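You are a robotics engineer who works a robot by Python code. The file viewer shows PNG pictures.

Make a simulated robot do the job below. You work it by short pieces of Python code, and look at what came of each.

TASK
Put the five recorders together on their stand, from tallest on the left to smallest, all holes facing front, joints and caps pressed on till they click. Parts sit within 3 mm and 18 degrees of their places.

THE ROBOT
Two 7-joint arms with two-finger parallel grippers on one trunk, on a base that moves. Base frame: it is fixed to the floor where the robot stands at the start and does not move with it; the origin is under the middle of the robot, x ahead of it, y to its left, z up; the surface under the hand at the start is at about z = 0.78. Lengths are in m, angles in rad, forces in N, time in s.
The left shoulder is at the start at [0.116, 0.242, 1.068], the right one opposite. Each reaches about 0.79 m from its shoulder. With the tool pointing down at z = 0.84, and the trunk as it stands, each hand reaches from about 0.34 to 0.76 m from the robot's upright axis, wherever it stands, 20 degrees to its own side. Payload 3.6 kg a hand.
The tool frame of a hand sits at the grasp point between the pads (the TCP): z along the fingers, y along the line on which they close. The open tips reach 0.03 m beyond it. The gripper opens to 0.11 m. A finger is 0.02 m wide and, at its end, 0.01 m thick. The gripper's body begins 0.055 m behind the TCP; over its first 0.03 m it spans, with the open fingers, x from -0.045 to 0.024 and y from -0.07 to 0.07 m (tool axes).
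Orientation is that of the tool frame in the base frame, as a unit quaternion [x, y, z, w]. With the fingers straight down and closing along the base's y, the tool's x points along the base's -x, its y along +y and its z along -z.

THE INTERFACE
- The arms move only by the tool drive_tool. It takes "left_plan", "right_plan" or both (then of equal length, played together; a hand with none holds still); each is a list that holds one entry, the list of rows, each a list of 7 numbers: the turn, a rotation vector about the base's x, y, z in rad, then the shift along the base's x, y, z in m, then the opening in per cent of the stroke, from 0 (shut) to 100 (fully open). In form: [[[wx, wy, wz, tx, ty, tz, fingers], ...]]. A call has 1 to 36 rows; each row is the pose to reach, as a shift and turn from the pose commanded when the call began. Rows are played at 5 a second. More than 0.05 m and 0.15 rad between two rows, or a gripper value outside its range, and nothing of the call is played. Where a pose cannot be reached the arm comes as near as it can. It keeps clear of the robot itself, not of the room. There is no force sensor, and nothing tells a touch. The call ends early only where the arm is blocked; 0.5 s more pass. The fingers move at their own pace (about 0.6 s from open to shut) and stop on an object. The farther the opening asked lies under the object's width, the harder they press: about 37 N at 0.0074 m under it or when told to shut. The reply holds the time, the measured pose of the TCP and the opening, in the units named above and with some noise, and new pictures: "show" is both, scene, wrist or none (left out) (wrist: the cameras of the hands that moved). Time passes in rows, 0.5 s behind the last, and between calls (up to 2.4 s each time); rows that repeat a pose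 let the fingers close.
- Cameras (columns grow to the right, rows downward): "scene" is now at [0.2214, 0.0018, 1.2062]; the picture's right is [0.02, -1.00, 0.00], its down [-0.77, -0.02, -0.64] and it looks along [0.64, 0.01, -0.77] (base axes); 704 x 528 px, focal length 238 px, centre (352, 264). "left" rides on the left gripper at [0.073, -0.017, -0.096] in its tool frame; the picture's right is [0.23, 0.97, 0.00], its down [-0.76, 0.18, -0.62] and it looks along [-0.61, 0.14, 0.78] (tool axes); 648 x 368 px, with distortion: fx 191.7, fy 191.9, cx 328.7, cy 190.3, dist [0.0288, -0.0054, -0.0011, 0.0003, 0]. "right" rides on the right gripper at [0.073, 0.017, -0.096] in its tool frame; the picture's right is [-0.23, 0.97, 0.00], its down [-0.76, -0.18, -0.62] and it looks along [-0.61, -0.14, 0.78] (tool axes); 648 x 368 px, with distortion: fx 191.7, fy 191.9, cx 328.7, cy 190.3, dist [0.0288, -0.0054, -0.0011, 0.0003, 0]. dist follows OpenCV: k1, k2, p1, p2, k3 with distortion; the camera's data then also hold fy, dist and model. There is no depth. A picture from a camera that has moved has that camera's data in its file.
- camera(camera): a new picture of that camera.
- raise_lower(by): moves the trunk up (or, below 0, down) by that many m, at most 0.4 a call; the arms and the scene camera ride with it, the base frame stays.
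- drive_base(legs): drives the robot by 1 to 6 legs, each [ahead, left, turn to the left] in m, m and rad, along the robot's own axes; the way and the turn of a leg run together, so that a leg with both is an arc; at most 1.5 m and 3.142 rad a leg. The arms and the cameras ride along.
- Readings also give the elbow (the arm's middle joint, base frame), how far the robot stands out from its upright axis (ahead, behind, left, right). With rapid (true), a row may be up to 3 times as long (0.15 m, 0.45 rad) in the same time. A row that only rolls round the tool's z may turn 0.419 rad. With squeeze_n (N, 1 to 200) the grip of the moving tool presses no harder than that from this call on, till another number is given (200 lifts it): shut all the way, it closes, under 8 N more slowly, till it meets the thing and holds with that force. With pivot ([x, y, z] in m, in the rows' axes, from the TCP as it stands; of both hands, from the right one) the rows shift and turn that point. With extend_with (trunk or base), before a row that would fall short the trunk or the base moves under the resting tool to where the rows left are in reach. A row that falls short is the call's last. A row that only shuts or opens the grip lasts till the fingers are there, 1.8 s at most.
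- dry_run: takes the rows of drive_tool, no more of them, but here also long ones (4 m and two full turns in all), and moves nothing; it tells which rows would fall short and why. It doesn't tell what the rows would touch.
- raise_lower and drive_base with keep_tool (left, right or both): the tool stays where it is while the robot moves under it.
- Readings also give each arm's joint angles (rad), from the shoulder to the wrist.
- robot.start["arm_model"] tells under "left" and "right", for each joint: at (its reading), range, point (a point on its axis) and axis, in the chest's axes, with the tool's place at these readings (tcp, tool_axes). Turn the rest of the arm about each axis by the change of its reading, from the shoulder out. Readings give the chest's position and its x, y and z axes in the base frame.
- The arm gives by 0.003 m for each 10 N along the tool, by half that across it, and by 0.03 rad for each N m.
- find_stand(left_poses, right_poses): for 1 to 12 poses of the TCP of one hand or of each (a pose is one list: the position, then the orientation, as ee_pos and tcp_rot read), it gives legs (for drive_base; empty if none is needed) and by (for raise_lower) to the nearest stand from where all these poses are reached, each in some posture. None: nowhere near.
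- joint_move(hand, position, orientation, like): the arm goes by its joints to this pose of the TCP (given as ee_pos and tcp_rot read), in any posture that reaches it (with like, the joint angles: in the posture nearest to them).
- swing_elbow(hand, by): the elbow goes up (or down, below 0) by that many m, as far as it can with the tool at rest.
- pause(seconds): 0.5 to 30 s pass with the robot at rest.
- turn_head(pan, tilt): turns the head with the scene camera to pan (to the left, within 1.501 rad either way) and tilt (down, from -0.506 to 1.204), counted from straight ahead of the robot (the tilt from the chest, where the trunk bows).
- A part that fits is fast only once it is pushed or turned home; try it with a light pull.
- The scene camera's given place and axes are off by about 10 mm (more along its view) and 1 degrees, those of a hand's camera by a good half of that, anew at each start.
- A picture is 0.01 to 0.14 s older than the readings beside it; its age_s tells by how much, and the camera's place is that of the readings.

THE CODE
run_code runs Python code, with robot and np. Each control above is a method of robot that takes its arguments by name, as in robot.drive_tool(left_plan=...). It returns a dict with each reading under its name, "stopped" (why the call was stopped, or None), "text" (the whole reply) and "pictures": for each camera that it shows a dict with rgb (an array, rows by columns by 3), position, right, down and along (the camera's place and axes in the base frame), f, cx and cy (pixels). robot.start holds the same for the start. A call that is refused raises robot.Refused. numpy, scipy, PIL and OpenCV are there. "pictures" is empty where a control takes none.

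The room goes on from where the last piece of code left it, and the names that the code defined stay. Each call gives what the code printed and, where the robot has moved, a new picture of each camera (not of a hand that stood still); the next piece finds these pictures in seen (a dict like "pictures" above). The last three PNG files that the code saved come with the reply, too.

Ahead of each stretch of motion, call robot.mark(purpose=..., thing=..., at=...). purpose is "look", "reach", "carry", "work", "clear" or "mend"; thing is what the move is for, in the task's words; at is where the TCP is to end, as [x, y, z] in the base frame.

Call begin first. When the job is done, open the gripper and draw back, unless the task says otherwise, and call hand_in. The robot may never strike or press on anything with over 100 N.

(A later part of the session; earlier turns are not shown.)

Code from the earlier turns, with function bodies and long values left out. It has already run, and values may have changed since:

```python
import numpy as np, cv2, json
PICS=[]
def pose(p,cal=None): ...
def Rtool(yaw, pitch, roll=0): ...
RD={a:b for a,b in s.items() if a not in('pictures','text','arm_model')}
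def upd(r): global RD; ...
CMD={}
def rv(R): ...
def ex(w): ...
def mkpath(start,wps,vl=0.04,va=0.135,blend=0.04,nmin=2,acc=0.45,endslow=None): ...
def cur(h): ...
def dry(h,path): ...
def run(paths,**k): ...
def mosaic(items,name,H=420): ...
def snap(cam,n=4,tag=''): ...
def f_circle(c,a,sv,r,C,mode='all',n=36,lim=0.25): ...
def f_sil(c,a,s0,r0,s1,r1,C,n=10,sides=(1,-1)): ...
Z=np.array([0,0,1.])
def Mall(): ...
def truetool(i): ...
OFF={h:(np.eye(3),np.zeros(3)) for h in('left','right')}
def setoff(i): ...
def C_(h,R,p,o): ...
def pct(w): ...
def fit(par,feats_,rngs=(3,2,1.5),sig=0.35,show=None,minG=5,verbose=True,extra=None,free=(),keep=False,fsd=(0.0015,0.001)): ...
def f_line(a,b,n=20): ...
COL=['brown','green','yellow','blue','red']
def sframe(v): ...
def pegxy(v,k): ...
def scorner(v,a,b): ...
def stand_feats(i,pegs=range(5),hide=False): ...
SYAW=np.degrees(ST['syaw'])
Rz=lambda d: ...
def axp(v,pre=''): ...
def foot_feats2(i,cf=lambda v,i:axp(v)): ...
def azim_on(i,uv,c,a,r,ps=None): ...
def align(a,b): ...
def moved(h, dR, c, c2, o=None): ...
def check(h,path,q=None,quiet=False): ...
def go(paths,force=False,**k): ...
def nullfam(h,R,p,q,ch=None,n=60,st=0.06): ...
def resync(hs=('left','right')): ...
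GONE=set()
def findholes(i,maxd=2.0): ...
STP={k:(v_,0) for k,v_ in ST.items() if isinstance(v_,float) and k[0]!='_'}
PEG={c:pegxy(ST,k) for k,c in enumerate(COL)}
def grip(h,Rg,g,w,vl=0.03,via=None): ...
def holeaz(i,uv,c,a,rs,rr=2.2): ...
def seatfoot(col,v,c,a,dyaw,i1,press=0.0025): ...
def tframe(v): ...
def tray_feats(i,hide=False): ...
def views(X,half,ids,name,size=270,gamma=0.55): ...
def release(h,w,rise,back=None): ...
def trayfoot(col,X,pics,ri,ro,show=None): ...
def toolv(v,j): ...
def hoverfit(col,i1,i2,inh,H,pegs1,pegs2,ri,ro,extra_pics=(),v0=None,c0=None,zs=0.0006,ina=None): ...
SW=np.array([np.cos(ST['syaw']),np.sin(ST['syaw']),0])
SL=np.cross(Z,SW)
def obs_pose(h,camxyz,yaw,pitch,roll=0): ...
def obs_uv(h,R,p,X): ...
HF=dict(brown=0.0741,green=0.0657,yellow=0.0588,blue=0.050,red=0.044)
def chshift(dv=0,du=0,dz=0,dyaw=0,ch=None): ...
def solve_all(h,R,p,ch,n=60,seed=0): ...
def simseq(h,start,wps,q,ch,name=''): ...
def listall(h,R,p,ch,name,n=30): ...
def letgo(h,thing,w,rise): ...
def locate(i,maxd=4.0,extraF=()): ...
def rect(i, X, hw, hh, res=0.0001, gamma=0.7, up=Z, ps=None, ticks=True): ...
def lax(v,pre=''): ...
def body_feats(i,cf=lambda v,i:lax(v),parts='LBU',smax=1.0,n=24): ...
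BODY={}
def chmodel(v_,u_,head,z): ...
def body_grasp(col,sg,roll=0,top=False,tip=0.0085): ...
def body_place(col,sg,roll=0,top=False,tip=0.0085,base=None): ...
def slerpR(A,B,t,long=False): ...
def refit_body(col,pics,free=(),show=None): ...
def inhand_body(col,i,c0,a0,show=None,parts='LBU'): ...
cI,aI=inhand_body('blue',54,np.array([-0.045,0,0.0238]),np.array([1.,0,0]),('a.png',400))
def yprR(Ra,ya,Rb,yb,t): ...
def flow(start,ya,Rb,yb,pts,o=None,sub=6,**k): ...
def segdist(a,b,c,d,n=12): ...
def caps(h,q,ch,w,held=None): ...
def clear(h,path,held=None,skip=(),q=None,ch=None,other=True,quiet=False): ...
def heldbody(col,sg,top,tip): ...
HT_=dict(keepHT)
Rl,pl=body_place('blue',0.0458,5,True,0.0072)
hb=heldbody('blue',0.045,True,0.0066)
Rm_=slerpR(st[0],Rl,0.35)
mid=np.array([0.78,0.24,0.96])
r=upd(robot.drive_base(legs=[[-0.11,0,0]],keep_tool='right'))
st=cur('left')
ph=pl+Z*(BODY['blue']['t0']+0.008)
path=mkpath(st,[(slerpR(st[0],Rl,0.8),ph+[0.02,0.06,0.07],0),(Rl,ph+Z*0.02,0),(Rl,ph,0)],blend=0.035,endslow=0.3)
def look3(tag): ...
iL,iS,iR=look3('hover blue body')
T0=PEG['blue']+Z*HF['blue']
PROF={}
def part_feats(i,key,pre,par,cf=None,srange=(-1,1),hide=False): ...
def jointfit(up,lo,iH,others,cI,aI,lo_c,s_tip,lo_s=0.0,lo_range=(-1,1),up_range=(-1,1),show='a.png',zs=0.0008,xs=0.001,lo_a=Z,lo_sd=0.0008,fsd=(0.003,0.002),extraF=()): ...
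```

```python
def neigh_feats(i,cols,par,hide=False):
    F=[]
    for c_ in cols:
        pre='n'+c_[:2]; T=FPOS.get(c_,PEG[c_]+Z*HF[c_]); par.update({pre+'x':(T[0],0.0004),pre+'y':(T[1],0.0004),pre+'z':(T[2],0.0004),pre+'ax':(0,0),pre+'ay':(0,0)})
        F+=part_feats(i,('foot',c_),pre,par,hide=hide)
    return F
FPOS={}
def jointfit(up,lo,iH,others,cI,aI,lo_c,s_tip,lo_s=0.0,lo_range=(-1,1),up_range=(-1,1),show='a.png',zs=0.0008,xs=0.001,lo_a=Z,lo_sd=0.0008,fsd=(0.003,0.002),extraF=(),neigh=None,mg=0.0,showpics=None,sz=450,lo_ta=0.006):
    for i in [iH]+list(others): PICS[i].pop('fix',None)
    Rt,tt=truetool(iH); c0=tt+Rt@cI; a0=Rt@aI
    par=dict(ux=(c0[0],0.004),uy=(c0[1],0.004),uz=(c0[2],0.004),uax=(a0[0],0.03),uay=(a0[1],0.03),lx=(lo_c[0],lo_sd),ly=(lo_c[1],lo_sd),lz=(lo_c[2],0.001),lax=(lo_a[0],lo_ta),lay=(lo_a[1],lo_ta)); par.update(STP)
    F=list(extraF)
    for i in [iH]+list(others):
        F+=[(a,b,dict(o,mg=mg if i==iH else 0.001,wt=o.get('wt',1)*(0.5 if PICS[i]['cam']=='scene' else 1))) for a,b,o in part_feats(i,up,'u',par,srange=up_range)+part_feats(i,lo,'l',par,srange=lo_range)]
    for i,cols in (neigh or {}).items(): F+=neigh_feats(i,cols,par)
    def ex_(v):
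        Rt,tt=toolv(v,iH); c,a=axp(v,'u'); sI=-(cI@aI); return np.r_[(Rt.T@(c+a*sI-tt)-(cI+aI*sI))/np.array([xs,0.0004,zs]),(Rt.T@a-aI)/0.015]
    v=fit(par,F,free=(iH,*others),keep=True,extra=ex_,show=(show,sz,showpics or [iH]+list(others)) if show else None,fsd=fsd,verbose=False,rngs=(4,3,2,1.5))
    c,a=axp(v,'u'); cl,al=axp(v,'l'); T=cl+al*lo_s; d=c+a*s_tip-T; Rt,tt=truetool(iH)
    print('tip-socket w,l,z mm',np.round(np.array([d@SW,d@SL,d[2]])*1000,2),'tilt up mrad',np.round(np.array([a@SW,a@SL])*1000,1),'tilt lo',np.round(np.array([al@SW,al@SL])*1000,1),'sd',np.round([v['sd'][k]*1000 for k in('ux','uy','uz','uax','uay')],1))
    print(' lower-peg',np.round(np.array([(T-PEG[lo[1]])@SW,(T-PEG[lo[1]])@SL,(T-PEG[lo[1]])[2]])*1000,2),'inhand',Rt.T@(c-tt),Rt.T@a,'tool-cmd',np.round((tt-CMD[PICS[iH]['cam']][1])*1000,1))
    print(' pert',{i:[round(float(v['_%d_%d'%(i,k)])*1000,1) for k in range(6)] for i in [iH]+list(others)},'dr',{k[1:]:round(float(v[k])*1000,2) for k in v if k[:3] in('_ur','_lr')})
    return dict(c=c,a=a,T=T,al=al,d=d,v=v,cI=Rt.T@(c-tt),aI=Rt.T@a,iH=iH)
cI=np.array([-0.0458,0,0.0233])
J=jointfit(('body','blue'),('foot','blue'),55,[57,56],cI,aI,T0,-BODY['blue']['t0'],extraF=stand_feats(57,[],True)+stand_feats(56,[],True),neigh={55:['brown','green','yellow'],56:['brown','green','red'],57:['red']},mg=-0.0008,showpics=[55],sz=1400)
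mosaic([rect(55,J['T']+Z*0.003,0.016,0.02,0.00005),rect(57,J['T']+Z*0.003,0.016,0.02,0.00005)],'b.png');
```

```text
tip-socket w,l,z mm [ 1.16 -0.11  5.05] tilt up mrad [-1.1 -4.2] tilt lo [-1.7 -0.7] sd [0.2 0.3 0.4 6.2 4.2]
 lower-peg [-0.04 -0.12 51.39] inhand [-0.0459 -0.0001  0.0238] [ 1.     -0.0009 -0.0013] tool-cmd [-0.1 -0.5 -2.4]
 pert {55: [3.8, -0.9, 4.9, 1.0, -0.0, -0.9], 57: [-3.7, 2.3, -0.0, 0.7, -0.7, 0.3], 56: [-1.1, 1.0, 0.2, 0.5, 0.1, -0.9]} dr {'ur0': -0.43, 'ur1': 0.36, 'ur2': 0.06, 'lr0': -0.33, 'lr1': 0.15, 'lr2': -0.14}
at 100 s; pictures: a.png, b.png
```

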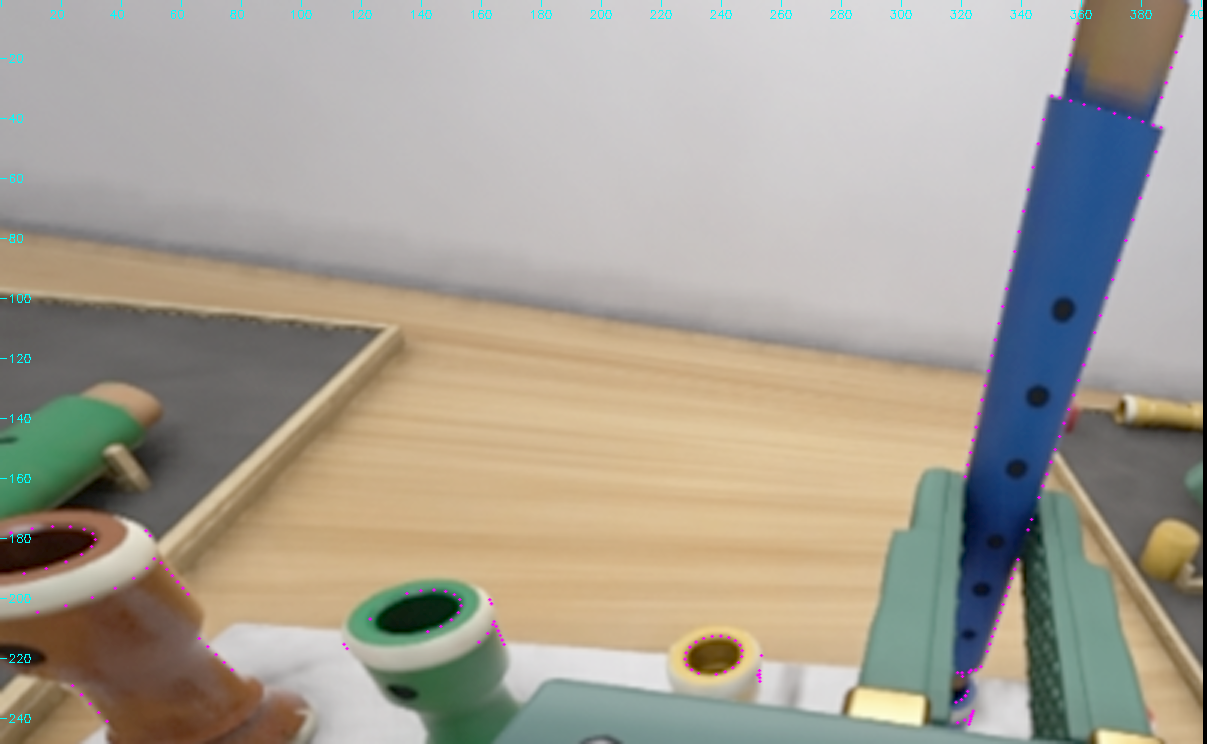

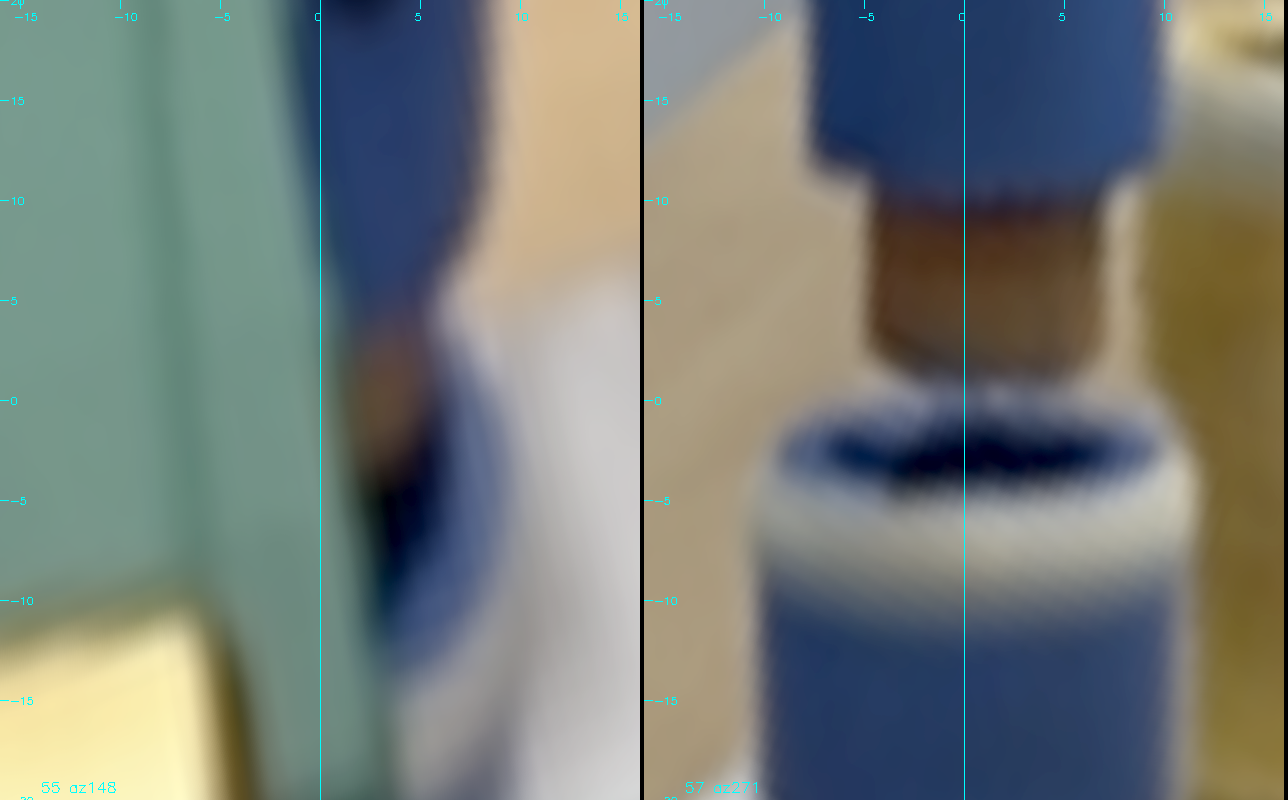

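```python
def insert(h,J,depth,dxy=None,dR=None,gap=None,vl=0.005,pre=0.0025):
    setoff(J['iH']); d=J['d'] if dxy is None else dxy; tip=J['T']+J['d']; dR=align(J['a'],J['al']) if dR is None else dR
    corr=-np.array([d[0],d[1],0]); g=J['d'][2] if gap is None else gap
    w1=moved(h,dR,tip,tip+corr-Z*max(g-pre,0)); w2=moved(h,dR,tip,tip+corr-J['al']*(g+depth))
    path=mkpath(cur(h),[w1],vl=0.006,va=0.03)+mkpath(w1,[w2],vl=vl,acc=0.6,endslow=0.4)
    return go({h:path})
robot.mark(purpose='work',thing='blue middle joint',at=[float(a) for a in pl])
insert('left',J,0.0105+0.002,dxy=0.001*SW-0.0003*SL)
iL,iS,iR=look3('insert blue body'); PICS[iR]['fix']=PICS[57]['fix']
mosaic([rect(iL,J['T']+Z*0.003,0.016,0.02,0.00007),rect(iR,J['T']+Z*0.003,0.016,0.02,0.00005)],'b.png');
```

```text
off left [-0.1 -0.5 -2.4] [ 5.  -1.4 -0.4]
left n 9 wall {'elbow': 0.339, 'wrist': 0.559, 'j6': 0.478, 'cam': 0.598} zmin 0.845 ikerr 0.0000 lim 0.25 qend [ 1.62  0.03 -2.32  1.96  0.6  -2.37 -0.04] elb [0.424 0.277 1.076]
left at [0.4614 0.019  0.9023] err mm [-0.5 -0.5  2.2] mrad [ -6.1 -11.1  -0.9] w 0.0175 q [1.59, 0.054, -2.286, 1.958, 0.543, -2.347, -0.099] elb [0.4229, 0.2835, 1.0685] t 101.7
[58, 59, 60]
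at 102 s; pictures: scene, left, b.png
```

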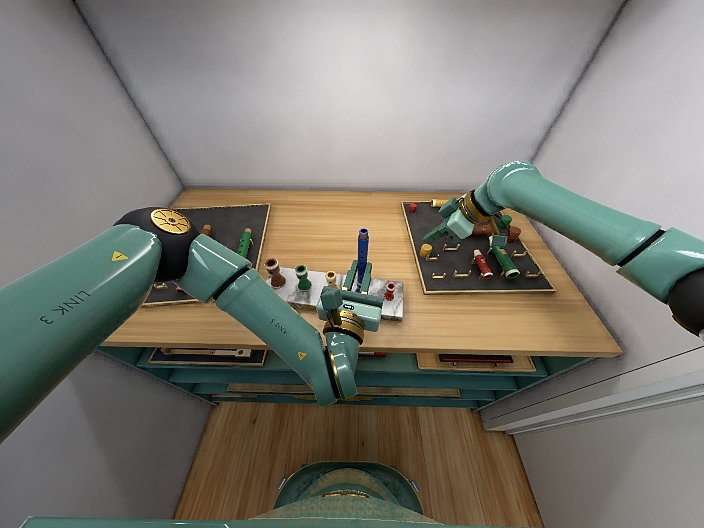

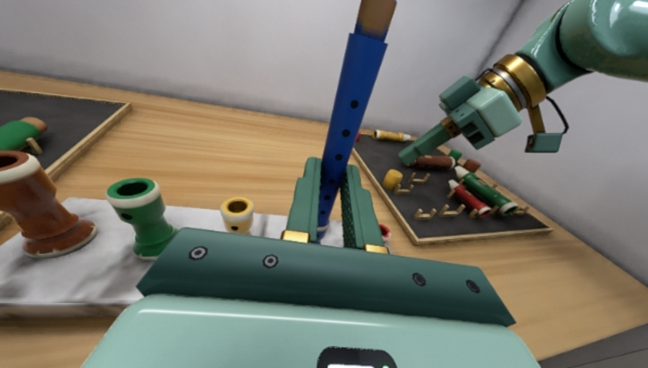

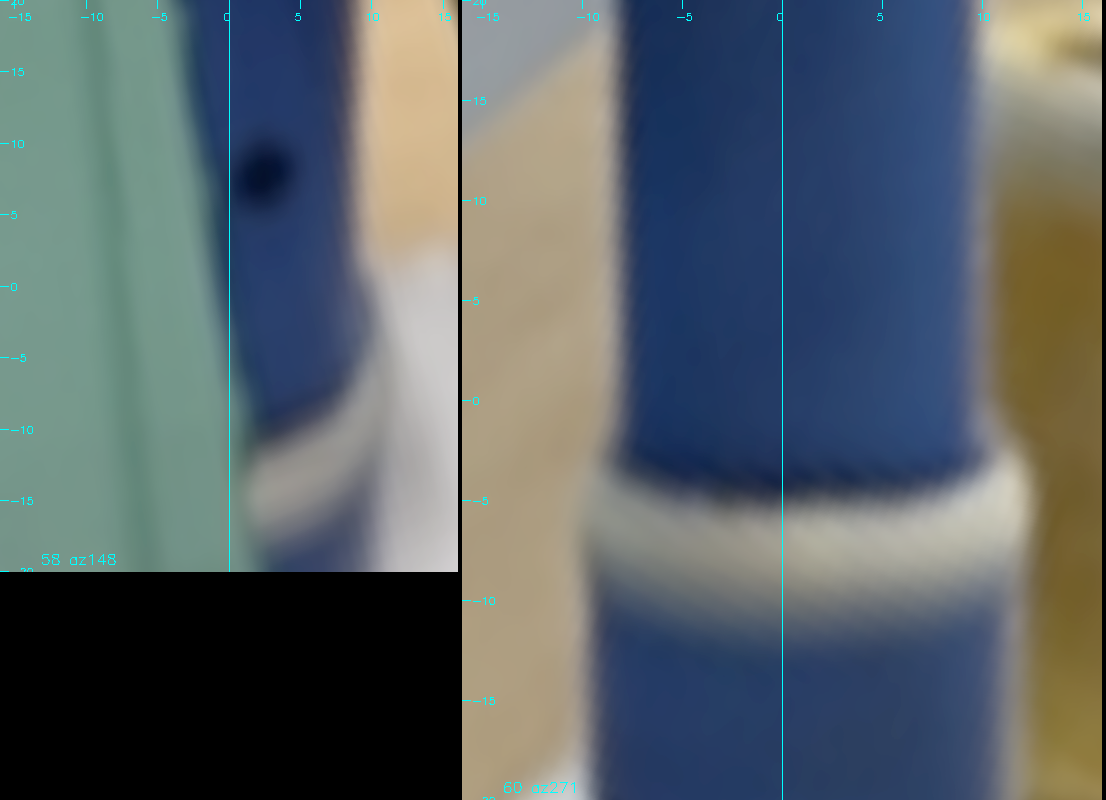

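```python
J2=jointfit(('body','blue'),('foot','blue'),58,[60,59],J['cI'],J['aI'],T0,0.0,up_range=(0.004,1),lo_range=(-1,-0.001),extraF=stand_feats(60,[],True)+stand_feats(59,[],True),neigh={58:['brown','green','yellow'],59:['brown','green','red'],60:['red']},mg=-0.0008,show=None)
R0,p0=CMD['left']; ppress=p0.copy()
run({'left':[(R0,p0+Z*0.004,0),(R0,p0+Z*0.008,0)]})
iL,iS,iR=look3('pull blue body'); PICS[iR]['fix']=PICS[60]['fix']
mosaic([rect(j,PEG['blue']+Z*0.035,0.02,0.042,0.0001,ps=PICS[60]['fix']) for j in(57,60,iR)],'b.png');
```

```text
tip-socket w,l,z mm [0.13 0.23 1.99] tilt up mrad [-17.4   7.7] tilt lo [-1.3  1.4] sd [0.2 0.4 0.5 5.6 4.2]
 lower-peg [-0.02 -0.66 52.79] inhand [-0.0458  0.      0.0242] [ 1.     -0.0016 -0.0058] tool-cmd [-1.  -0.3  2. ]
 pert {58: [0.7, 1.2, 3.0, -0.5, -0.1, -0.1], 60: [-3.7, 2.4, 1.1, 0.9, 0.2, -0.3], 59: [-0.3, 0.4, 0.5, -0.2, 0.1, -0.0]} dr {'ur0': -0.46, 'ur2': 0.05, 'lr0': -0.37, 'lr1': 0.17, 'lr2': -0.2}
left at [0.4622 0.0182 0.9072] err mm [ 0.2 -1.3 -0.9] mrad [-1.9  3.2 -2.7] w 0.0175 q [1.606, 0.061, -2.276, 1.977, 0.555, -2.339, -0.11] elb [0.4253, 0.2889, 1.0745] t 102.4
[61, 62, 63]
at 102 s; pictures: scene, left, b.png
```

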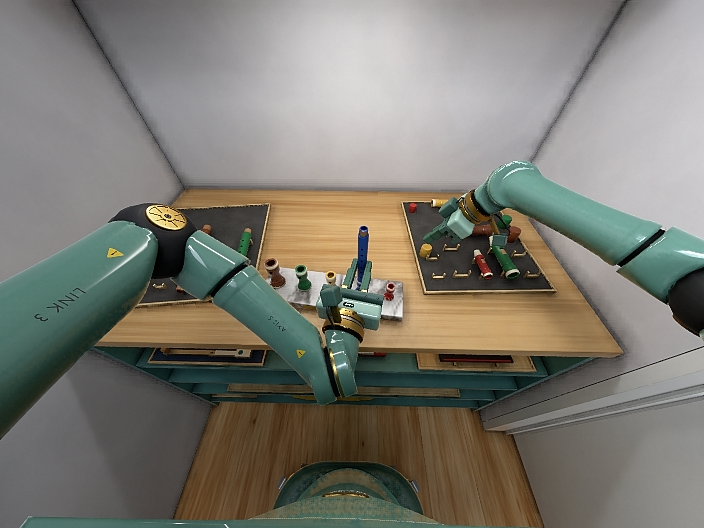

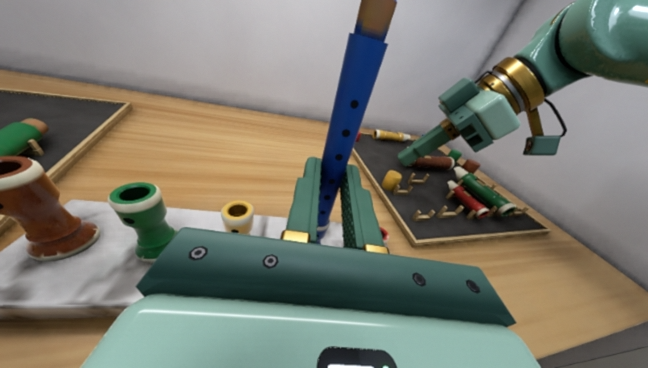

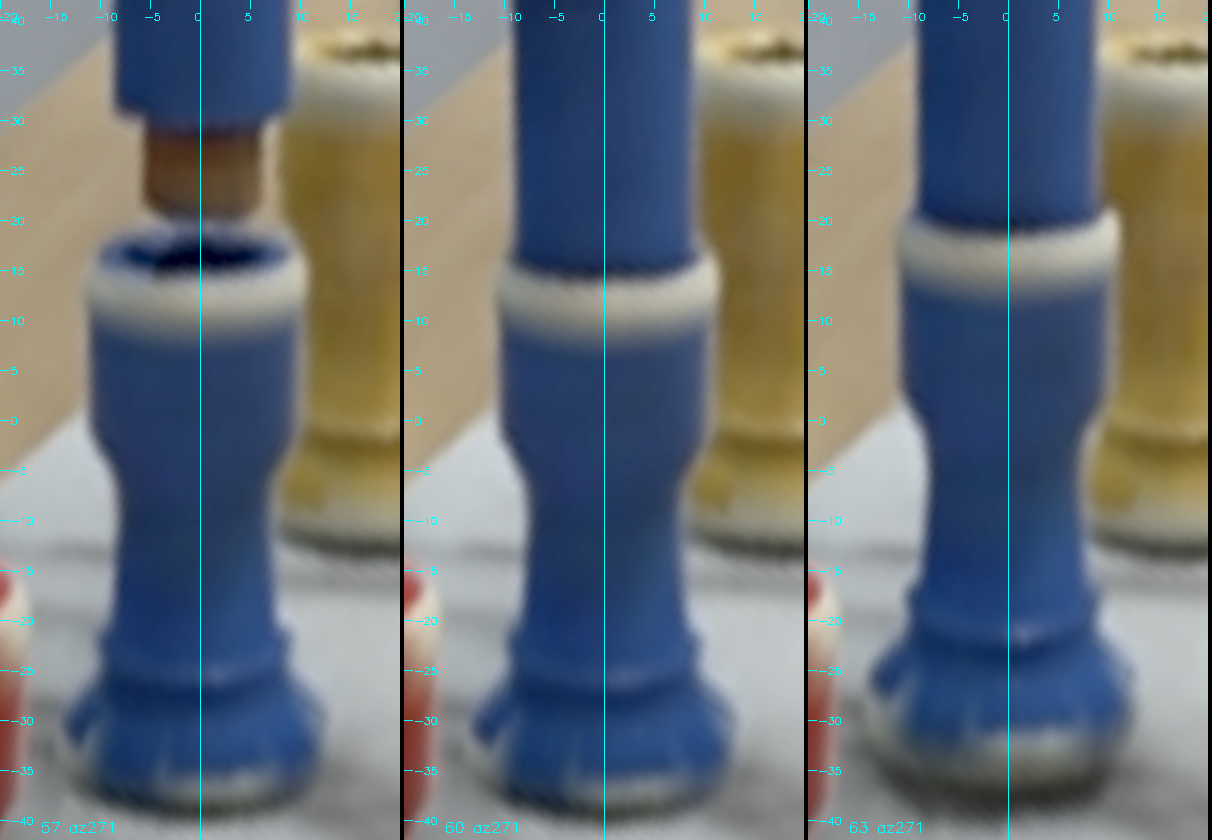

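```python
R0,p0=CMD['left']
robot.mark(purpose='clear',thing='blue middle joint',at=[float(a) for a in p0-Z*0.006-R0[:,2]*0.045])
pa=p0-Z*0.0062
path=[(R0,p0-Z*0.004,0),(R0,pa,0),(R0,pa,0),(R0,pa,pct(0.034))]+mkpath((R0,pa,pct(0.034)),[(R0,pa-R0[:,2]*0.04+Z*0.003,pct(0.034))],acc=0.6,endslow=5)
go({'left':path})
HT_['blue']=HF['blue']+BODY['blue']['L']+BODY['blue']['t1']; GONE.add('blue')
Rp,pk=body_grasp('red',0.04,0,True,0.0095); print(pk)
def flow2(start,ya,Rb,yb,pts,sub=6,**k):
    """pts: (position, (yaw,pitch,roll progress) or one number[, opening])"""
    W=[]; p0,t0,o0=np.array(start[1]),np.zeros(3),start[2]; ea=rv(Rtool(*ya).T@start[0]); eb=rv(Rtool(*yb).T@Rb); ya=np.array(ya,float); yb=np.array(yb,float)
    for e in pts:
        p1,t1=np.array(e[0],float),np.ones(3)*e[1]; o1=e[2] if len(e)>2 else o0
        for s_ in np.arange(1,sub+1)/sub:
            t=t0+(t1-t0)*s_; tm=t.mean(); W.append((Rtool(*(ya+(yb-ya)*t))@ex(ea*(1-tm)+eb*tm),p0+(p1-p0)*s_,o0+(o1-o0)*s_))
        p0,t0,o0=p1,t1,o1
    return mkpath(start,W,**k)
st=cur('left'); ya=(-23,90,180); yp=(-4,0,0); b0=st[1]
Rl2,pl2=body_place('red',0.04,0,True,0.0095); hb=heldbody('red',0.04,True,0.0095)
for nm,(t1,t2) in dict(even=((.3,.3,.3),(.8,.8,.8)),rollfirst=((.3,.15,.5),(.8,.6,1)),pitchfirst=((.3,.5,.15),(.8,1,.6))).items():
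    print(nm)
    e,q=clear('left',flow2(st,ya,Rp,yp,[(b0+SL*0.09+Z*0.07,t1),(pk+Z*0.14-SL*0.06-SW*0.04,t2),(pk+Z*0.05,1),(pk,1)]),None)
    for nm2,(u1,u2) in dict(even=((.45,.45,.45),(.9,.9,.9)),rollfirst=((.45,.3,.7),(.9,.85,1)),pitchfirst=((.45,.7,.3),(.9,1,.8))).items():
        print('   ',nm2,end=' ')
        clear('left',flow2((e[0],e[1],0),yp,Rl2,(SYAW,90,180),[(pk+Z*0.07,0.05),((0.52,0.24,1.02),u1),(pl2+Z*0.08+SL*0.05-SW*0.04,u2),(pl2+Z*0.03,1),(pl2,1)]),hb,('red',),q)
```

```text
left n 6 wall {'elbow': 0.32, 'wrist': 0.55, 'j6': 0.47, 'cam': 0.589} zmin 0.843 ikerr 0.0000 lim 0.28 qend [ 1.49  0.11 -2.24  2.07  0.56 -2.53 -0.1 ] elb [0.418 0.302 1.04 ]
left at [0.4249 0.0337 0.9025] err mm [-0.2 -1.4 -2.4] mrad [-1.1  0.7 -3.5] w 0.0332 q [1.45, 0.133, -2.201, 2.07, 0.476, -2.477, -0.187] elb [0.414, 0.3121, 1.0281] t 104.8
[0.6393 0.366  0.8228]
even
left n 31 {'rec': (0.022, 't1', 'blue', 2), 'arm': (0.179, 't1', 'body', 0), 'table': (0.077, 'back', 0), 'wall': (0.088, 'upper', 22)} err 0.0001 lim j4 0.04 dq 0.14 [ 1.34  0.74 -1.24  1.16  1.85 -1.82  1.06] [0.39 0.49 1.05]
    even left n 30 {'rec': (0.011, 'held', 'blue', 25), 'arm': (0.105, 't1', 'body', 28), 'wall': (0.089, 'upper', 8), 'table': (0.054, 'back', 29)} err 0.0002 lim j4 0.07 dq 0.16 [ 1.54 -0.22 -2.27  1.69  0.8  -2.42 -0.01] [0.39 0.21 1.05]
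    rollfirst left n 33 {'rec': (0.009, 'held', 'blue', 28), 'arm': (0.105, 't1', 'body', 31), 'wall': (0.1, 'upper', 10), 'table': (0.054, 'back', 32)} err 0.0002 lim j4 0.12 dq 0.19 [ 1.41 -0.13 -2.14  1.69  0.57 -2.36 -0.23] [0.39 0.23 1.02]
    pitchfirst left n 32 {'rec': (0.011, 'held', 'blue', 26), 'arm': (0.104, 't1', 'body', 29), 'wall': (0.076, 'upper', 9), 'table': (0.054, 'back', 31)} err 0.0051 lim j4 0.01 dq 0.16 [ 1.5  -0.19 -2.22  1.69  0.73 -2.41 -0.08] [0.39 0.21 1.04]
rollfirst
left n 33 {'rec': (0.022, 't1', 'blue', 2), 'arm': (0.179, 't1', 'body', 0), 'table': (0.075, 'back', 0), 'wall': (0.075, 'upper', 25)} err 0.0001 lim j4 0.03 dq 0.22 [ 1.23  0.7  -1.01  1.16  1.77 -1.95  1.09] [0.38 0.48 1.02]
    even left n 30 {'rec': (0.011, 'held', 'blue', 25), 'arm': (0.105, 't1', 'body', 28), 'wall': (0.099, 'upper', 8), 'table': (0.054, 'back', 29)} err 0.0002 lim j4 0.07 dq 0.16 [ 1.47 -0.16 -2.19  1.69  0.67 -2.39 -0.14] [0.39 0.22 1.03]
    rollfirst left n 33 {'rec': (0.009, 'held', 'blue', 28), 'arm': (0.105, 't1', 'body', 31), 'wall': (0.11, 'upper', 10), 'table': (0.054, 'back', 32)} err 0.0002 lim j4 0.12 dq 0.19 [ 1.33 -0.08 -2.06  1.69  0.42 -2.3  -0.37] [0.39 0.25 1.  ]
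    pitchfirst left n 32 {'rec': (0.011, 'held', 'blue', 26), 'arm': (0.104, 't1', 'body', 29), 'wall': (0.085, 'upper', 8), 'table': (0.054, 'back', 31)} err 0.0051 lim j4 0.01 dq 0.16 [ 1.4  -0.12 -2.12  1.69  0.54 -2.35 -0.26] [0.39 0.23 1.02]
pitchfirst
left n 33 {'rec': (0.023, 't1', 'blue', 1), 'arm': (0.18, 't1', 'body', 0), 'table': (0.078, 'back', 0), 'wall': (0.106, 'upper', 18)} err 0.0001 lim j4 0.11 dq 0.16 [ 1.59  0.76 -1.72  1.16  2.03 -1.55  0.97] [0.4  0.49 1.09]
    even left n 30 {'rec': (0.011, 'held', 'blue', 25), 'arm': (0.105, 't1', 'body', 28), 'table': (0.054, 'back', 29), 'wall': (0.083, 'upper', 9)} err 0.0001 lim j2 0.04 dq 0.16 [ 1.69 -0.36 -2.42  1.69  1.05 -2.42  0.21] [0.38 0.17 1.1 ]
    rollfirst left n 33 {'rec': (0.009, 'held', 'blue', 28), 'arm': (0.105, 't1', 'body', 31), 'table': (0.054, 'back', 32), 'wall': (0.092, 'upper', 11)} err 0.0002 lim j4 0.12 dq 0.19 [ 1.58 -0.25 -2.3   1.69  0.87 -2.43  0.05] [0.39 0.2  1.07]
    pitchfirst left n 32 {'rec': (0.011, 'held', 'blue', 26), 'arm': (0.104, 't1', 'body', 29), 'table': (0.054, 'back', 31), 'wall': (0.071, 'upper', 9)} err 0.0051 lim j4 0.01 dq 0.20 [ 1.66 -0.33 -2.39  1.69  1.01 -2.43  0.18] [0.38 0.18 1.09]
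at 105 s; pictures: scene, left
```

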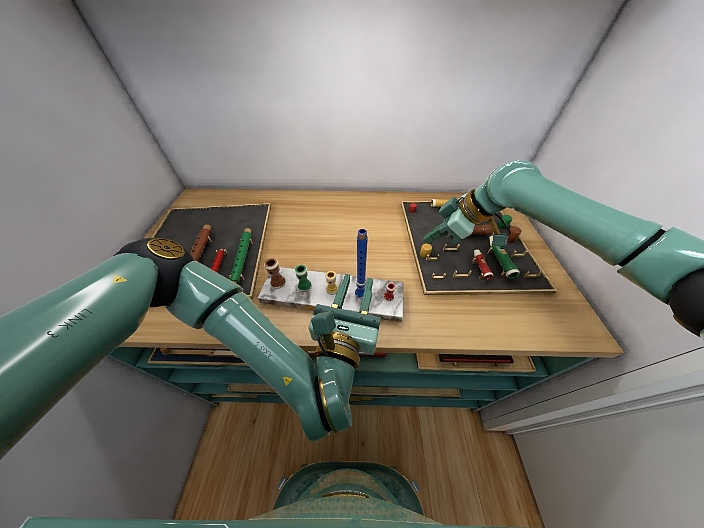

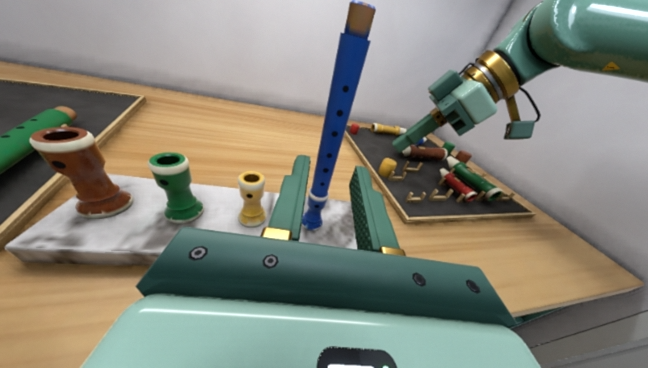

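```python
iA=snap('left',4,'after blue body'); print(iA)
path=flow2(st,ya,Rp,yp,[(b0+SL*0.09+Z*0.07,(.3,.5,.15)),(pk+Z*0.14-SL*0.06-SW*0.04,(.8,1,.6)),(pk+Z*0.05,1)],endslow=0.3); clear('left',path)
robot.mark(purpose='reach',thing='red middle joint',at=[float(a) for a in pk])
go({'left':path})
i1=snap('left',4,'pre red body'); print(i1); locate(i1); 
BODY['red']=refit_body('red',[i1,6,16,27,5],free=(i1,),show=('a.png',500,[i1])); setoff(i1)
```

```text
64
left n 33 {'rec': (0.023, 't1', 'blue', 2), 'arm': (0.18, 't1', 'body', 0), 'table': (0.078, 'back', 0), 'wall': (0.106, 'upper', 18)} err 0.0002 lim j4 0.11 dq 0.15 [ 1.69  0.8  -1.72  1.22  2.11 -1.67  1.04] [0.39 0.5  1.12]
left n 33 wall {'elbow': 0.103, 'wrist': 0.226, 'j6': 0.278, 'cam': 0.227} zmin 0.847 ikerr 0.0002 lim 0.11 qend [ 1.69  0.8  -1.72  1.22  2.11 -1.67  1.04] elb [0.395 0.503 1.119]
left at [0.6394 0.3655 0.8714] err mm [ 0.1 -0.5 -1.4] mrad [-2.9  0.4 -1.7] w 0.0332 q [1.674, 0.801, -1.691, 1.222, 2.096, -1.674, 1.044] elb [0.3915, 0.5018, 1.1174] t 112.1
65
loc 65 15 res 0.16 pert [np.float64(0.7), np.float64(-0.3), np.float64(0.1), np.float64(0.0), np.float64(0.8), np.float64(0.4)]
x=0.6786(0.2) y=0.3635(0.1) z=0.8013(0.2) yaw=3.0786(1.0) pit=0.0230(1.7) L=0.1111(0.2) r0=0.0080(0.1) r1=0.0090(0.1) t0=0.0079(0.2) t1=0.0121(0.1) q0=0.0050(0.1) q1=0.0070(0.1)
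 res {65: (88, 0.19), 6: (73, 0.16), 16: (36, 0.2), 27: (69, 0.17), 5: (89, 0.16)}
 pert {65: [np.float64(-0.0), np.float64(0.1), np.float64(-0.0), np.float64(-0.2), np.float64(-0.0), np.float64(0.0)]}
off left [-0.1  0.3 -1. ] [-2.2  0.1 -1.5]
at 112 s; pictures: scene, left, a.png
```

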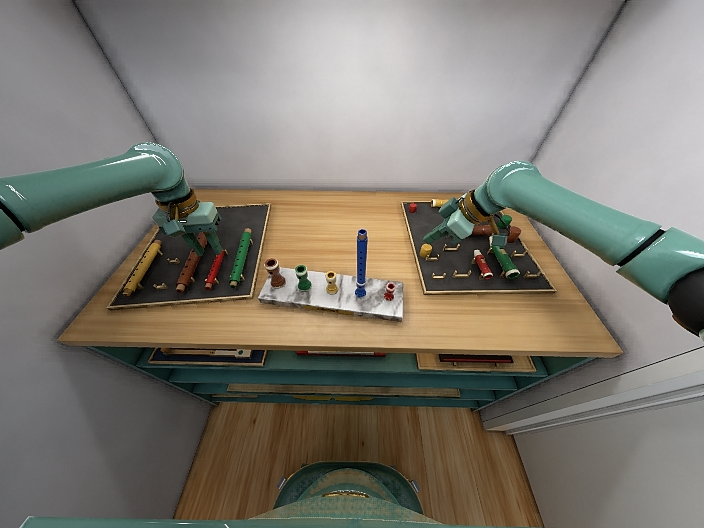

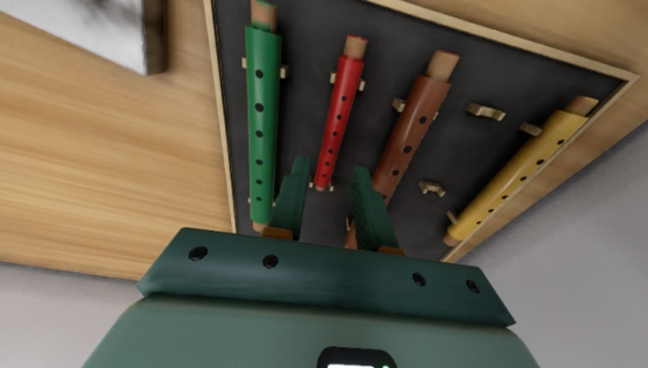

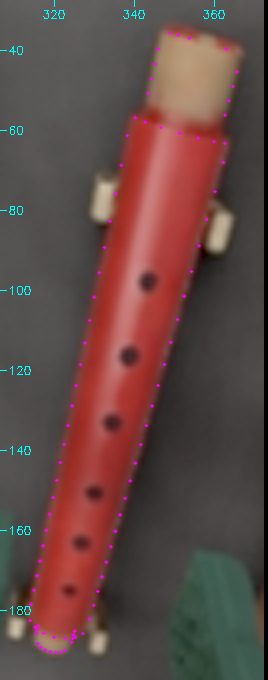

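```python
Rp,pk=body_grasp('red',0.04,0,True,0.0095)
grip('left',Rp,pk,0.03,vl=0.02); GONE.add('red')
assert 0.012<RD['left_width']<0.019
i1=snap('left',4,'grip red body'); cI,aI=inhand_body('red',i1,np.array([-0.04,0,0.0205]),np.array([1.,0,0]))
def place_pose(col,cI,aI,top,base,yawoff=0):
    R=Rtool(SYAW+yawoff,90,180 if top else 0); R=align(R@aI,Z)@R; return R,PEG[col]+Z*base-R@cI
Rl2,pl2=place_pose('red',cI,aI,True,HF['red']); ph=pl2+Z*(BODY['red']['t0']+0.008); OFF['left']=(np.eye(3),np.array([0,-0.001,-0.002])); ph=ph-OFF['left'][1]
path=flow2(cur('left'),yp,Rl2,(SYAW,90,180),[(pk+Z*0.07,0.05),((0.52,0.24,1.03),(.45,.3,.7)),(ph+Z*0.09+SL*0.075-SW*0.055,(.9,.85,1)),(ph+Z*0.03-SW*0.012,1),(ph,1)],blend=0.03,endslow=0.3)
clear('left',path,hb,('red',)); print(dry('left',path[-8:]+[(Rl2,pl2-Z*0.006,0)]) if False else dry('left',path+[(Rl2,pl2-Z*0.006,0)]))
```

```text
left n 7 wall {'elbow': 0.128, 'wrist': 0.226, 'j6': 0.278, 'cam': 0.256} zmin 0.896 ikerr 0.0001 lim 0.77 qend [ 1.58  0.76 -1.69  1.15  2.02 -1.57  0.98] elb [0.396 0.493 1.093]
left at [0.6389 0.3655 0.8225] err mm [-0.3 -0.3 -1.3] mrad [ 5.6  1.9 -4.6] w 0.0154 q [1.576, 0.761, -1.686, 1.155, 2.016, -1.574, 0.984] elb [0.3992, 0.4943, 1.0916] t 114.3
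x=-0.0403(0.1) y=0.0003(0.2) z=0.0187(0.9) ay=-0.0024(2.1) az=0.0201(9.9)
 res {66: (54, 0.11)}
left n 34 {'rec': (0.017, 't-1', 'blue', 29), 'arm': (0.102, 't1', 'body', 32), 'table': (0.071, 'back', 33), 'wall': (0.093, 'upper', 11)} err 0.0001 lim j4 0.07 dq 0.18 [ 1.65 -0.28 -2.33  1.72  0.97 -2.47  0.12] [0.39 0.19 1.09]
left hand would fall short: row 29, 30, 31, 32, 33, 34, 35 (row 29: the arm would meet the robot's body; short by 0.025 m and 0.157 rad; another posture of the arm reaches the last pose; with extend_with the robot looks for a place from which the rows are in reach)
at 114 s; pictures: scene, left
```

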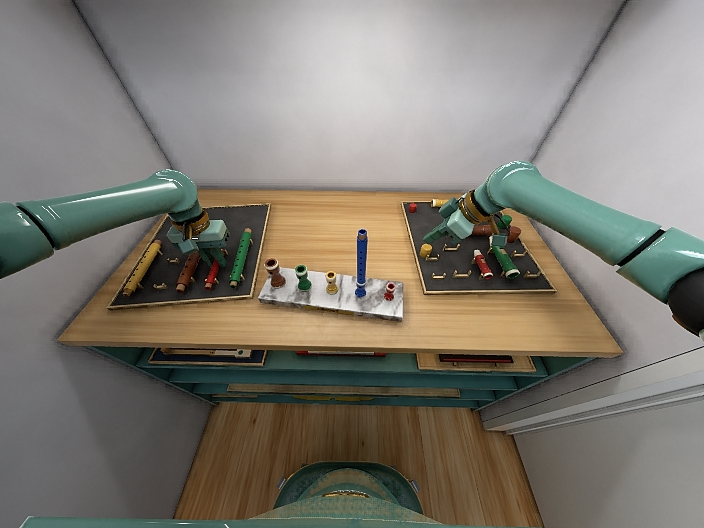

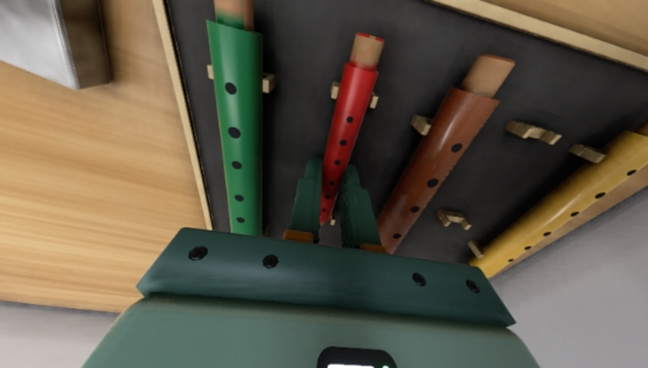

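```python
cI=np.array([-0.0403,0.0001,0.0200]); aI=np.array([1,-0.002,0.004]); aI/=np.linalg.norm(aI)
Rl2,pl2=place_pose('red',cI,aI,True,HF['red']); ph=pl2+Z*(BODY['red']['t0']+0.008)-OFF['left'][1]
cands={}
for nm,(u1,u2) in dict(a=((.45,.3,.7),(.9,.85,1)),b=((.45,.2,.9),(.9,.7,1)),c=((.45,.1,.7),(.9,.6,1)),d=((.45,.45,.45),(.9,.9,.9))).items():
    path=flow2(cur('left'),yp,Rl2,(SYAW,90,180),[(pk+Z*0.07,0.05),((0.57,0.22,1.03),u1),(ph+Z*0.19+SL*0.04,u2),(ph+Z*0.11-SL*0.005,1),(ph,1)],blend=0.03,endslow=0.3)
    print(nm,end=' '); clear('left',path,hb,('red',)); print('    ',dry('left',path+[(Rl2,pl2-Z*0.006,0)])); cands[nm]=path
```

```text
a left n 35 {'rec': (0.027, 'held', 'blue', 26), 'arm': (0.093, 't1', 'body', 31), 'table': (0.072, 'back', 34), 'wall': (0.108, 'upper', 8)} err 0.0001 lim j2 0.17 dq 0.12 [ 1.61 -0.23 -2.27  1.73  0.89 -2.45  0.03] [0.39 0.2  1.08]
     every row is in reach
b left n 38 {'rec': (0.032, 'f-1', 'blue', 37), 'arm': (0.093, 't1', 'body', 34), 'table': (0.072, 'back', 37), 'wall': (0.113, 'upper', 6)} err 0.0001 lim j2 0.19 dq 0.14 [ 1.57 -0.21 -2.24  1.73  0.84 -2.45 -0.02] [0.4  0.21 1.07]
     every row is in reach
c left n 37 {'rec': (0.032, 'f-1', 'blue', 36), 'arm': (0.093, 't1', 'body', 33), 'table': (0.072, 'back', 36), 'wall': (0.116, 'upper', 3)} err 0.0001 lim j2 0.21 dq 0.15 [ 1.55 -0.19 -2.22  1.73  0.8  -2.44 -0.05] [0.4  0.21 1.06]
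     every row is in reach
d left n 33 {'rec': (0.03, 'held', 'blue', 22), 'arm': (0.093, 't1', 'body', 29), 'table': (0.072, 'back', 32), 'wall': (0.099, 'upper', 7)} err 0.0001 lim j2 0.07 dq 0.11 [ 1.71 -0.33 -2.37  1.73  1.05 -2.45  0.19] [0.39 0.18 1.11]
     every row is in reach
at 114 s; pictures: scene
```

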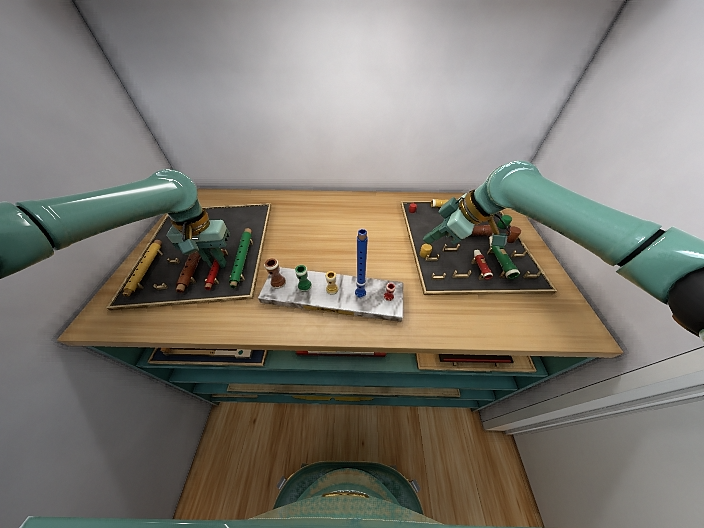

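```python
path=flow2(cur('left'),yp,Rl2,(SYAW,90,180),[(pk+Z*0.07,0.05),((0.57,0.22,1.04),(.45,.3,.7)),(ph+Z*0.195+SL*0.03,(.9,.85,1)),(ph+Z*0.115-SL*0.005,1),(ph,1)],blend=0.03,endslow=0.3)
clear('left',path,hb,('red',))
robot.mark(purpose='carry',thing='red middle joint',at=[float(a) for a in pl2])
go({'left':path})
iL,iS,iR=look3('hover red body'); T0=PEG['red']+Z*HF['red']
J=jointfit(('body','red'),('foot','red'),iL,[iR,iS],cI,aI,T0,-BODY['red']['t0'],extraF=stand_feats(iR,[],True)+stand_feats(iS,[],True),neigh={iL:['brown','green','yellow','blue'],iS:['brown','green'],iR:['blue']},mg=-0.0008,showpics=[iL,iR],sz=700)
mosaic([rect(iL,J['T']+Z*0.003,0.016,0.02,0.00005),rect(iR,J['T']+Z*0.003,0.016,0.02,0.00005)],'b.png');
```

```text
left n 35 {'rec': (0.032, 'f-1', 'blue', 34), 'arm': (0.094, 't1', 'body', 31), 'table': (0.072, 'back', 34), 'wall': (0.108, 'upper', 8)} err 0.0001 lim j2 0.16 dq 0.13 [ 1.62 -0.24 -2.28  1.73  0.91 -2.45  0.05] [0.39 0.2  1.08]
left n 35 wall {'elbow': 0.105, 'wrist': 0.227, 'j6': 0.28, 'cam': 0.243} zmin 0.848 ikerr 0.0001 lim 0.16 qend [ 1.62 -0.24 -2.28  1.73  0.91 -2.45  0.05] elb [0.394 0.199 1.08 ]
left at [ 0.4429 -0.0469  0.9017] err mm [-0.8  0.9 -1.9] mrad [-2.7 -2.8 -0.6] w 0.0154 q [1.51, -0.157, -2.182, 1.735, 0.724, -2.433, -0.113] elb [0.3967, 0.2217, 1.0487] t 121.7
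[67, 68, 69]
tip-socket w,l,z mm [-0.67  2.17  7.78] tilt up mrad [ 5.8 -6.9] tilt lo [2.1 2.8] sd [0.2 0.3 0.4 2.7 2.8]
 lower-peg [ 0.48 -0.71 43.78] inhand [-0.0398  0.0002  0.0209] [0.9999 0.0025 0.0148] tool-cmd [-0.8  0.8 -2.5]
 pert {67: [3.4, -2.7, -1.6, -0.1, -0.2, -0.7], 69: [-3.6, 4.2, -0.8, 0.8, -0.0, -0.3], 68: [-0.2, 0.3, -0.0, -0.9, -0.3, 0.3]} dr {'ur0': -0.18, 'ur1': 0.21, 'ur2': 0.04, 'lr0': -0.32, 'lr1': -0.13, 'lr2': -0.21}
at 122 s; pictures: scene, left, a.png, b.png
```

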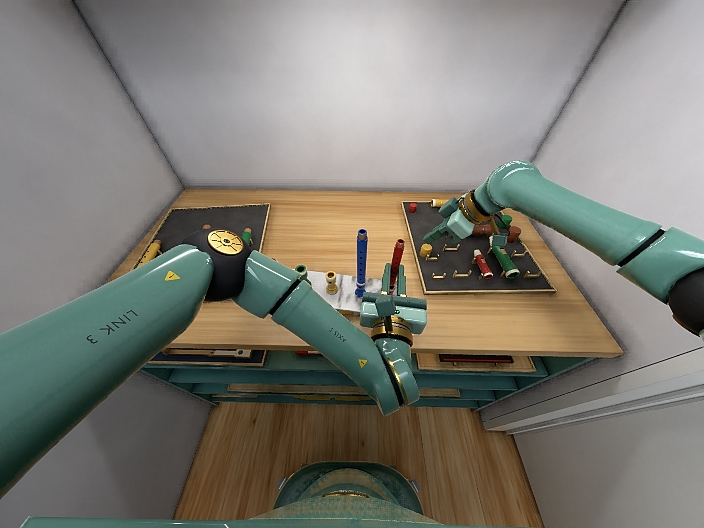

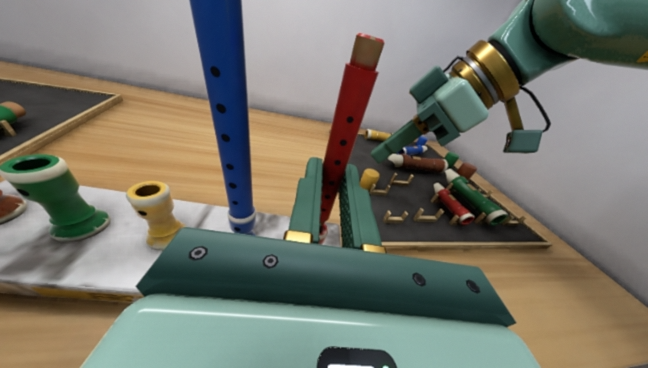

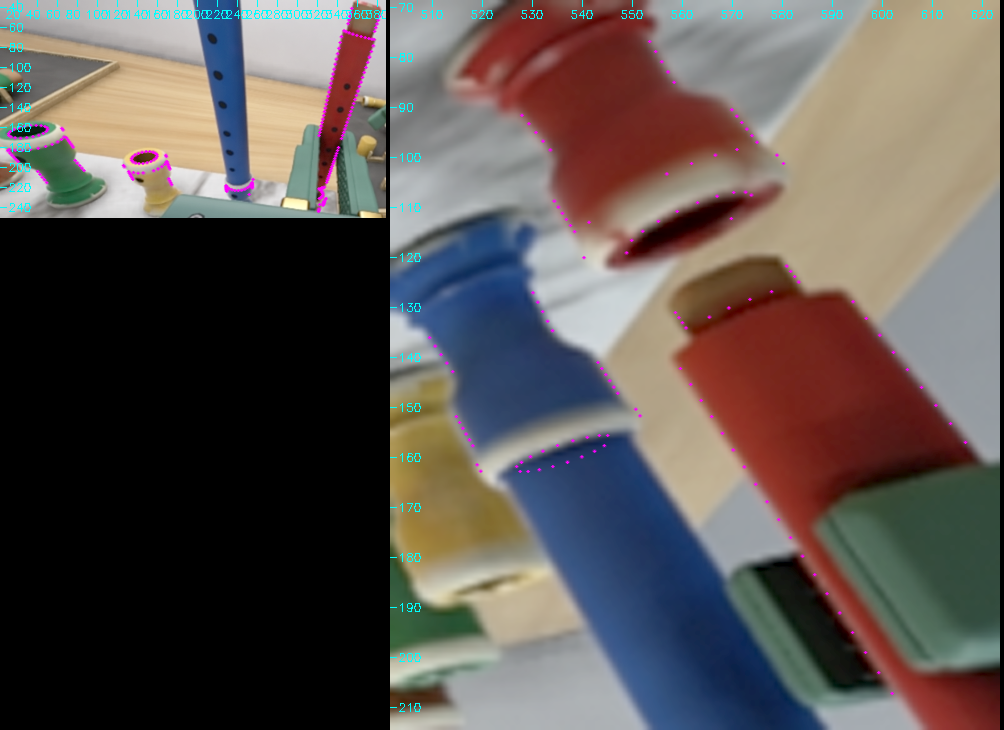

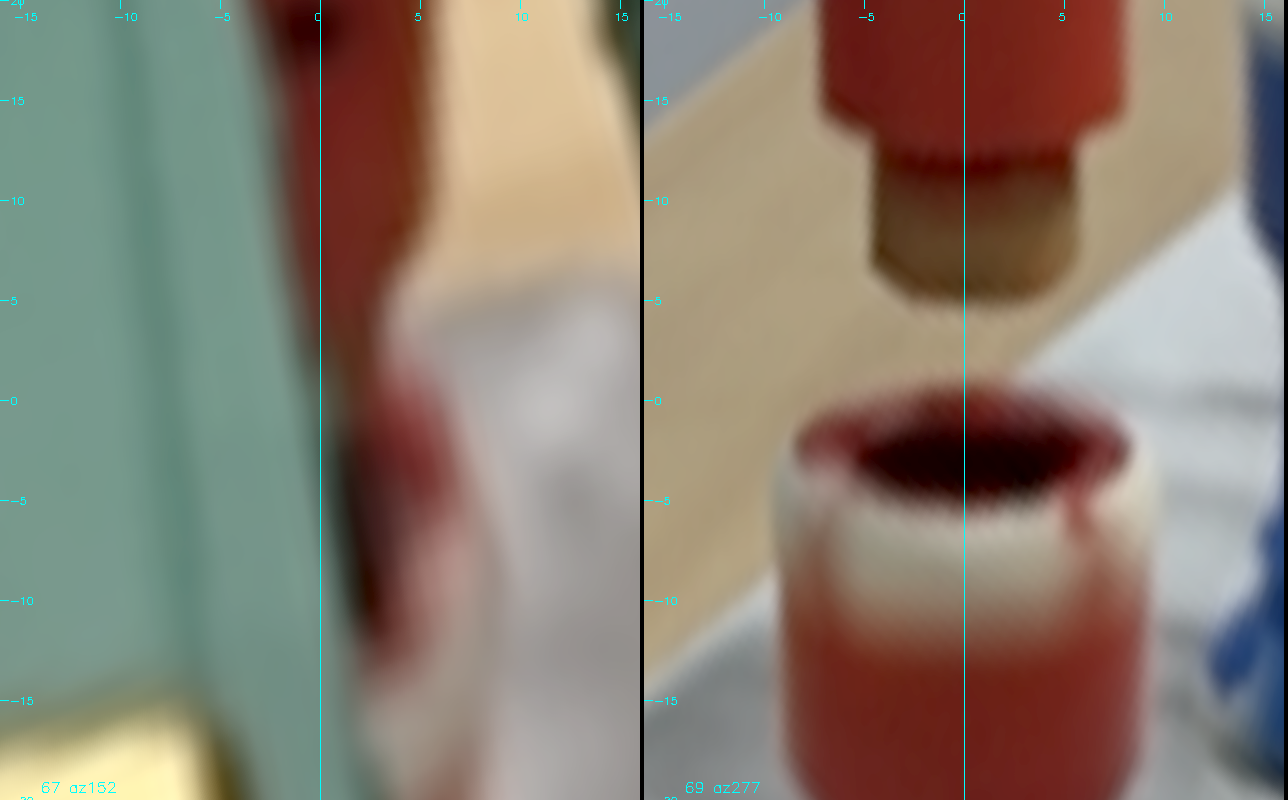

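```python
def press_and_pull(h,col,thing,J,dw,dl,gap,depth,obs,over=0.004,zc=0.035,hh=0.045,dR=None):
    robot.mark(purpose='work',thing=thing,at=[float(a) for a in CMD[h][1]-Z*(gap+depth)])
    j0=max(i for i in range(len(PICS)) if PICS[i]['cam']==obs)
    insert(h,J,depth+over,dxy=dw*SW+dl*SL,gap=gap,dR=dR)
    j1=snap(obs,4,'press '+thing); k1=snap(h,4,'press '+thing); PICS[j1]['fix']=pose(PICS[j0])
    X=J['T']; mosaic([rect(j,X,0.022,hh,0.0001) for j in(j0,j1)]+[rect(k1,X,0.022,hh,0.0001)],'b.png'); return j1,k1
def pull(h,obs,up=0.009):
    j0=max(i for i in range(len(PICS)) if PICS[i]['cam']==obs); R0,p0=CMD[h]
    run({h:[(R0,p0+Z*up/2,0),(R0,p0+Z*up,0)]}); j=snap(obs,4,'pull'); PICS[j]['fix']=pose(PICS[j0]); return j0,j
j1,k1=press_and_pull('left','red','red middle joint',J,-0.0004,0.0017,0.009,0.008,'right',hh=0.03)
```

```text
off left [-0.8  0.8 -2.5] [ 0.7 -5.5 -2.1]
left n 9 wall {'elbow': 0.404, 'wrist': 0.645, 'j6': 0.567, 'cam': 0.676} zmin 0.823 ikerr 0.0000 lim 0.22 qend [ 1.48 -0.18 -2.23  1.67  0.7  -2.4  -0.09] elb [0.39  0.216 1.039]
left at [ 0.4439 -0.0504  0.8853] err mm [ 0.5 -1.4  2.8] mrad [ -1.  -10.6   0.5] w 0.0154 q [1.412, -0.138, -2.154, 1.672, 0.574, -2.372, -0.201] elb [0.39, 0.2282, 1.022] t 123.9
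at 124 s; pictures: scene, left, b.png
```

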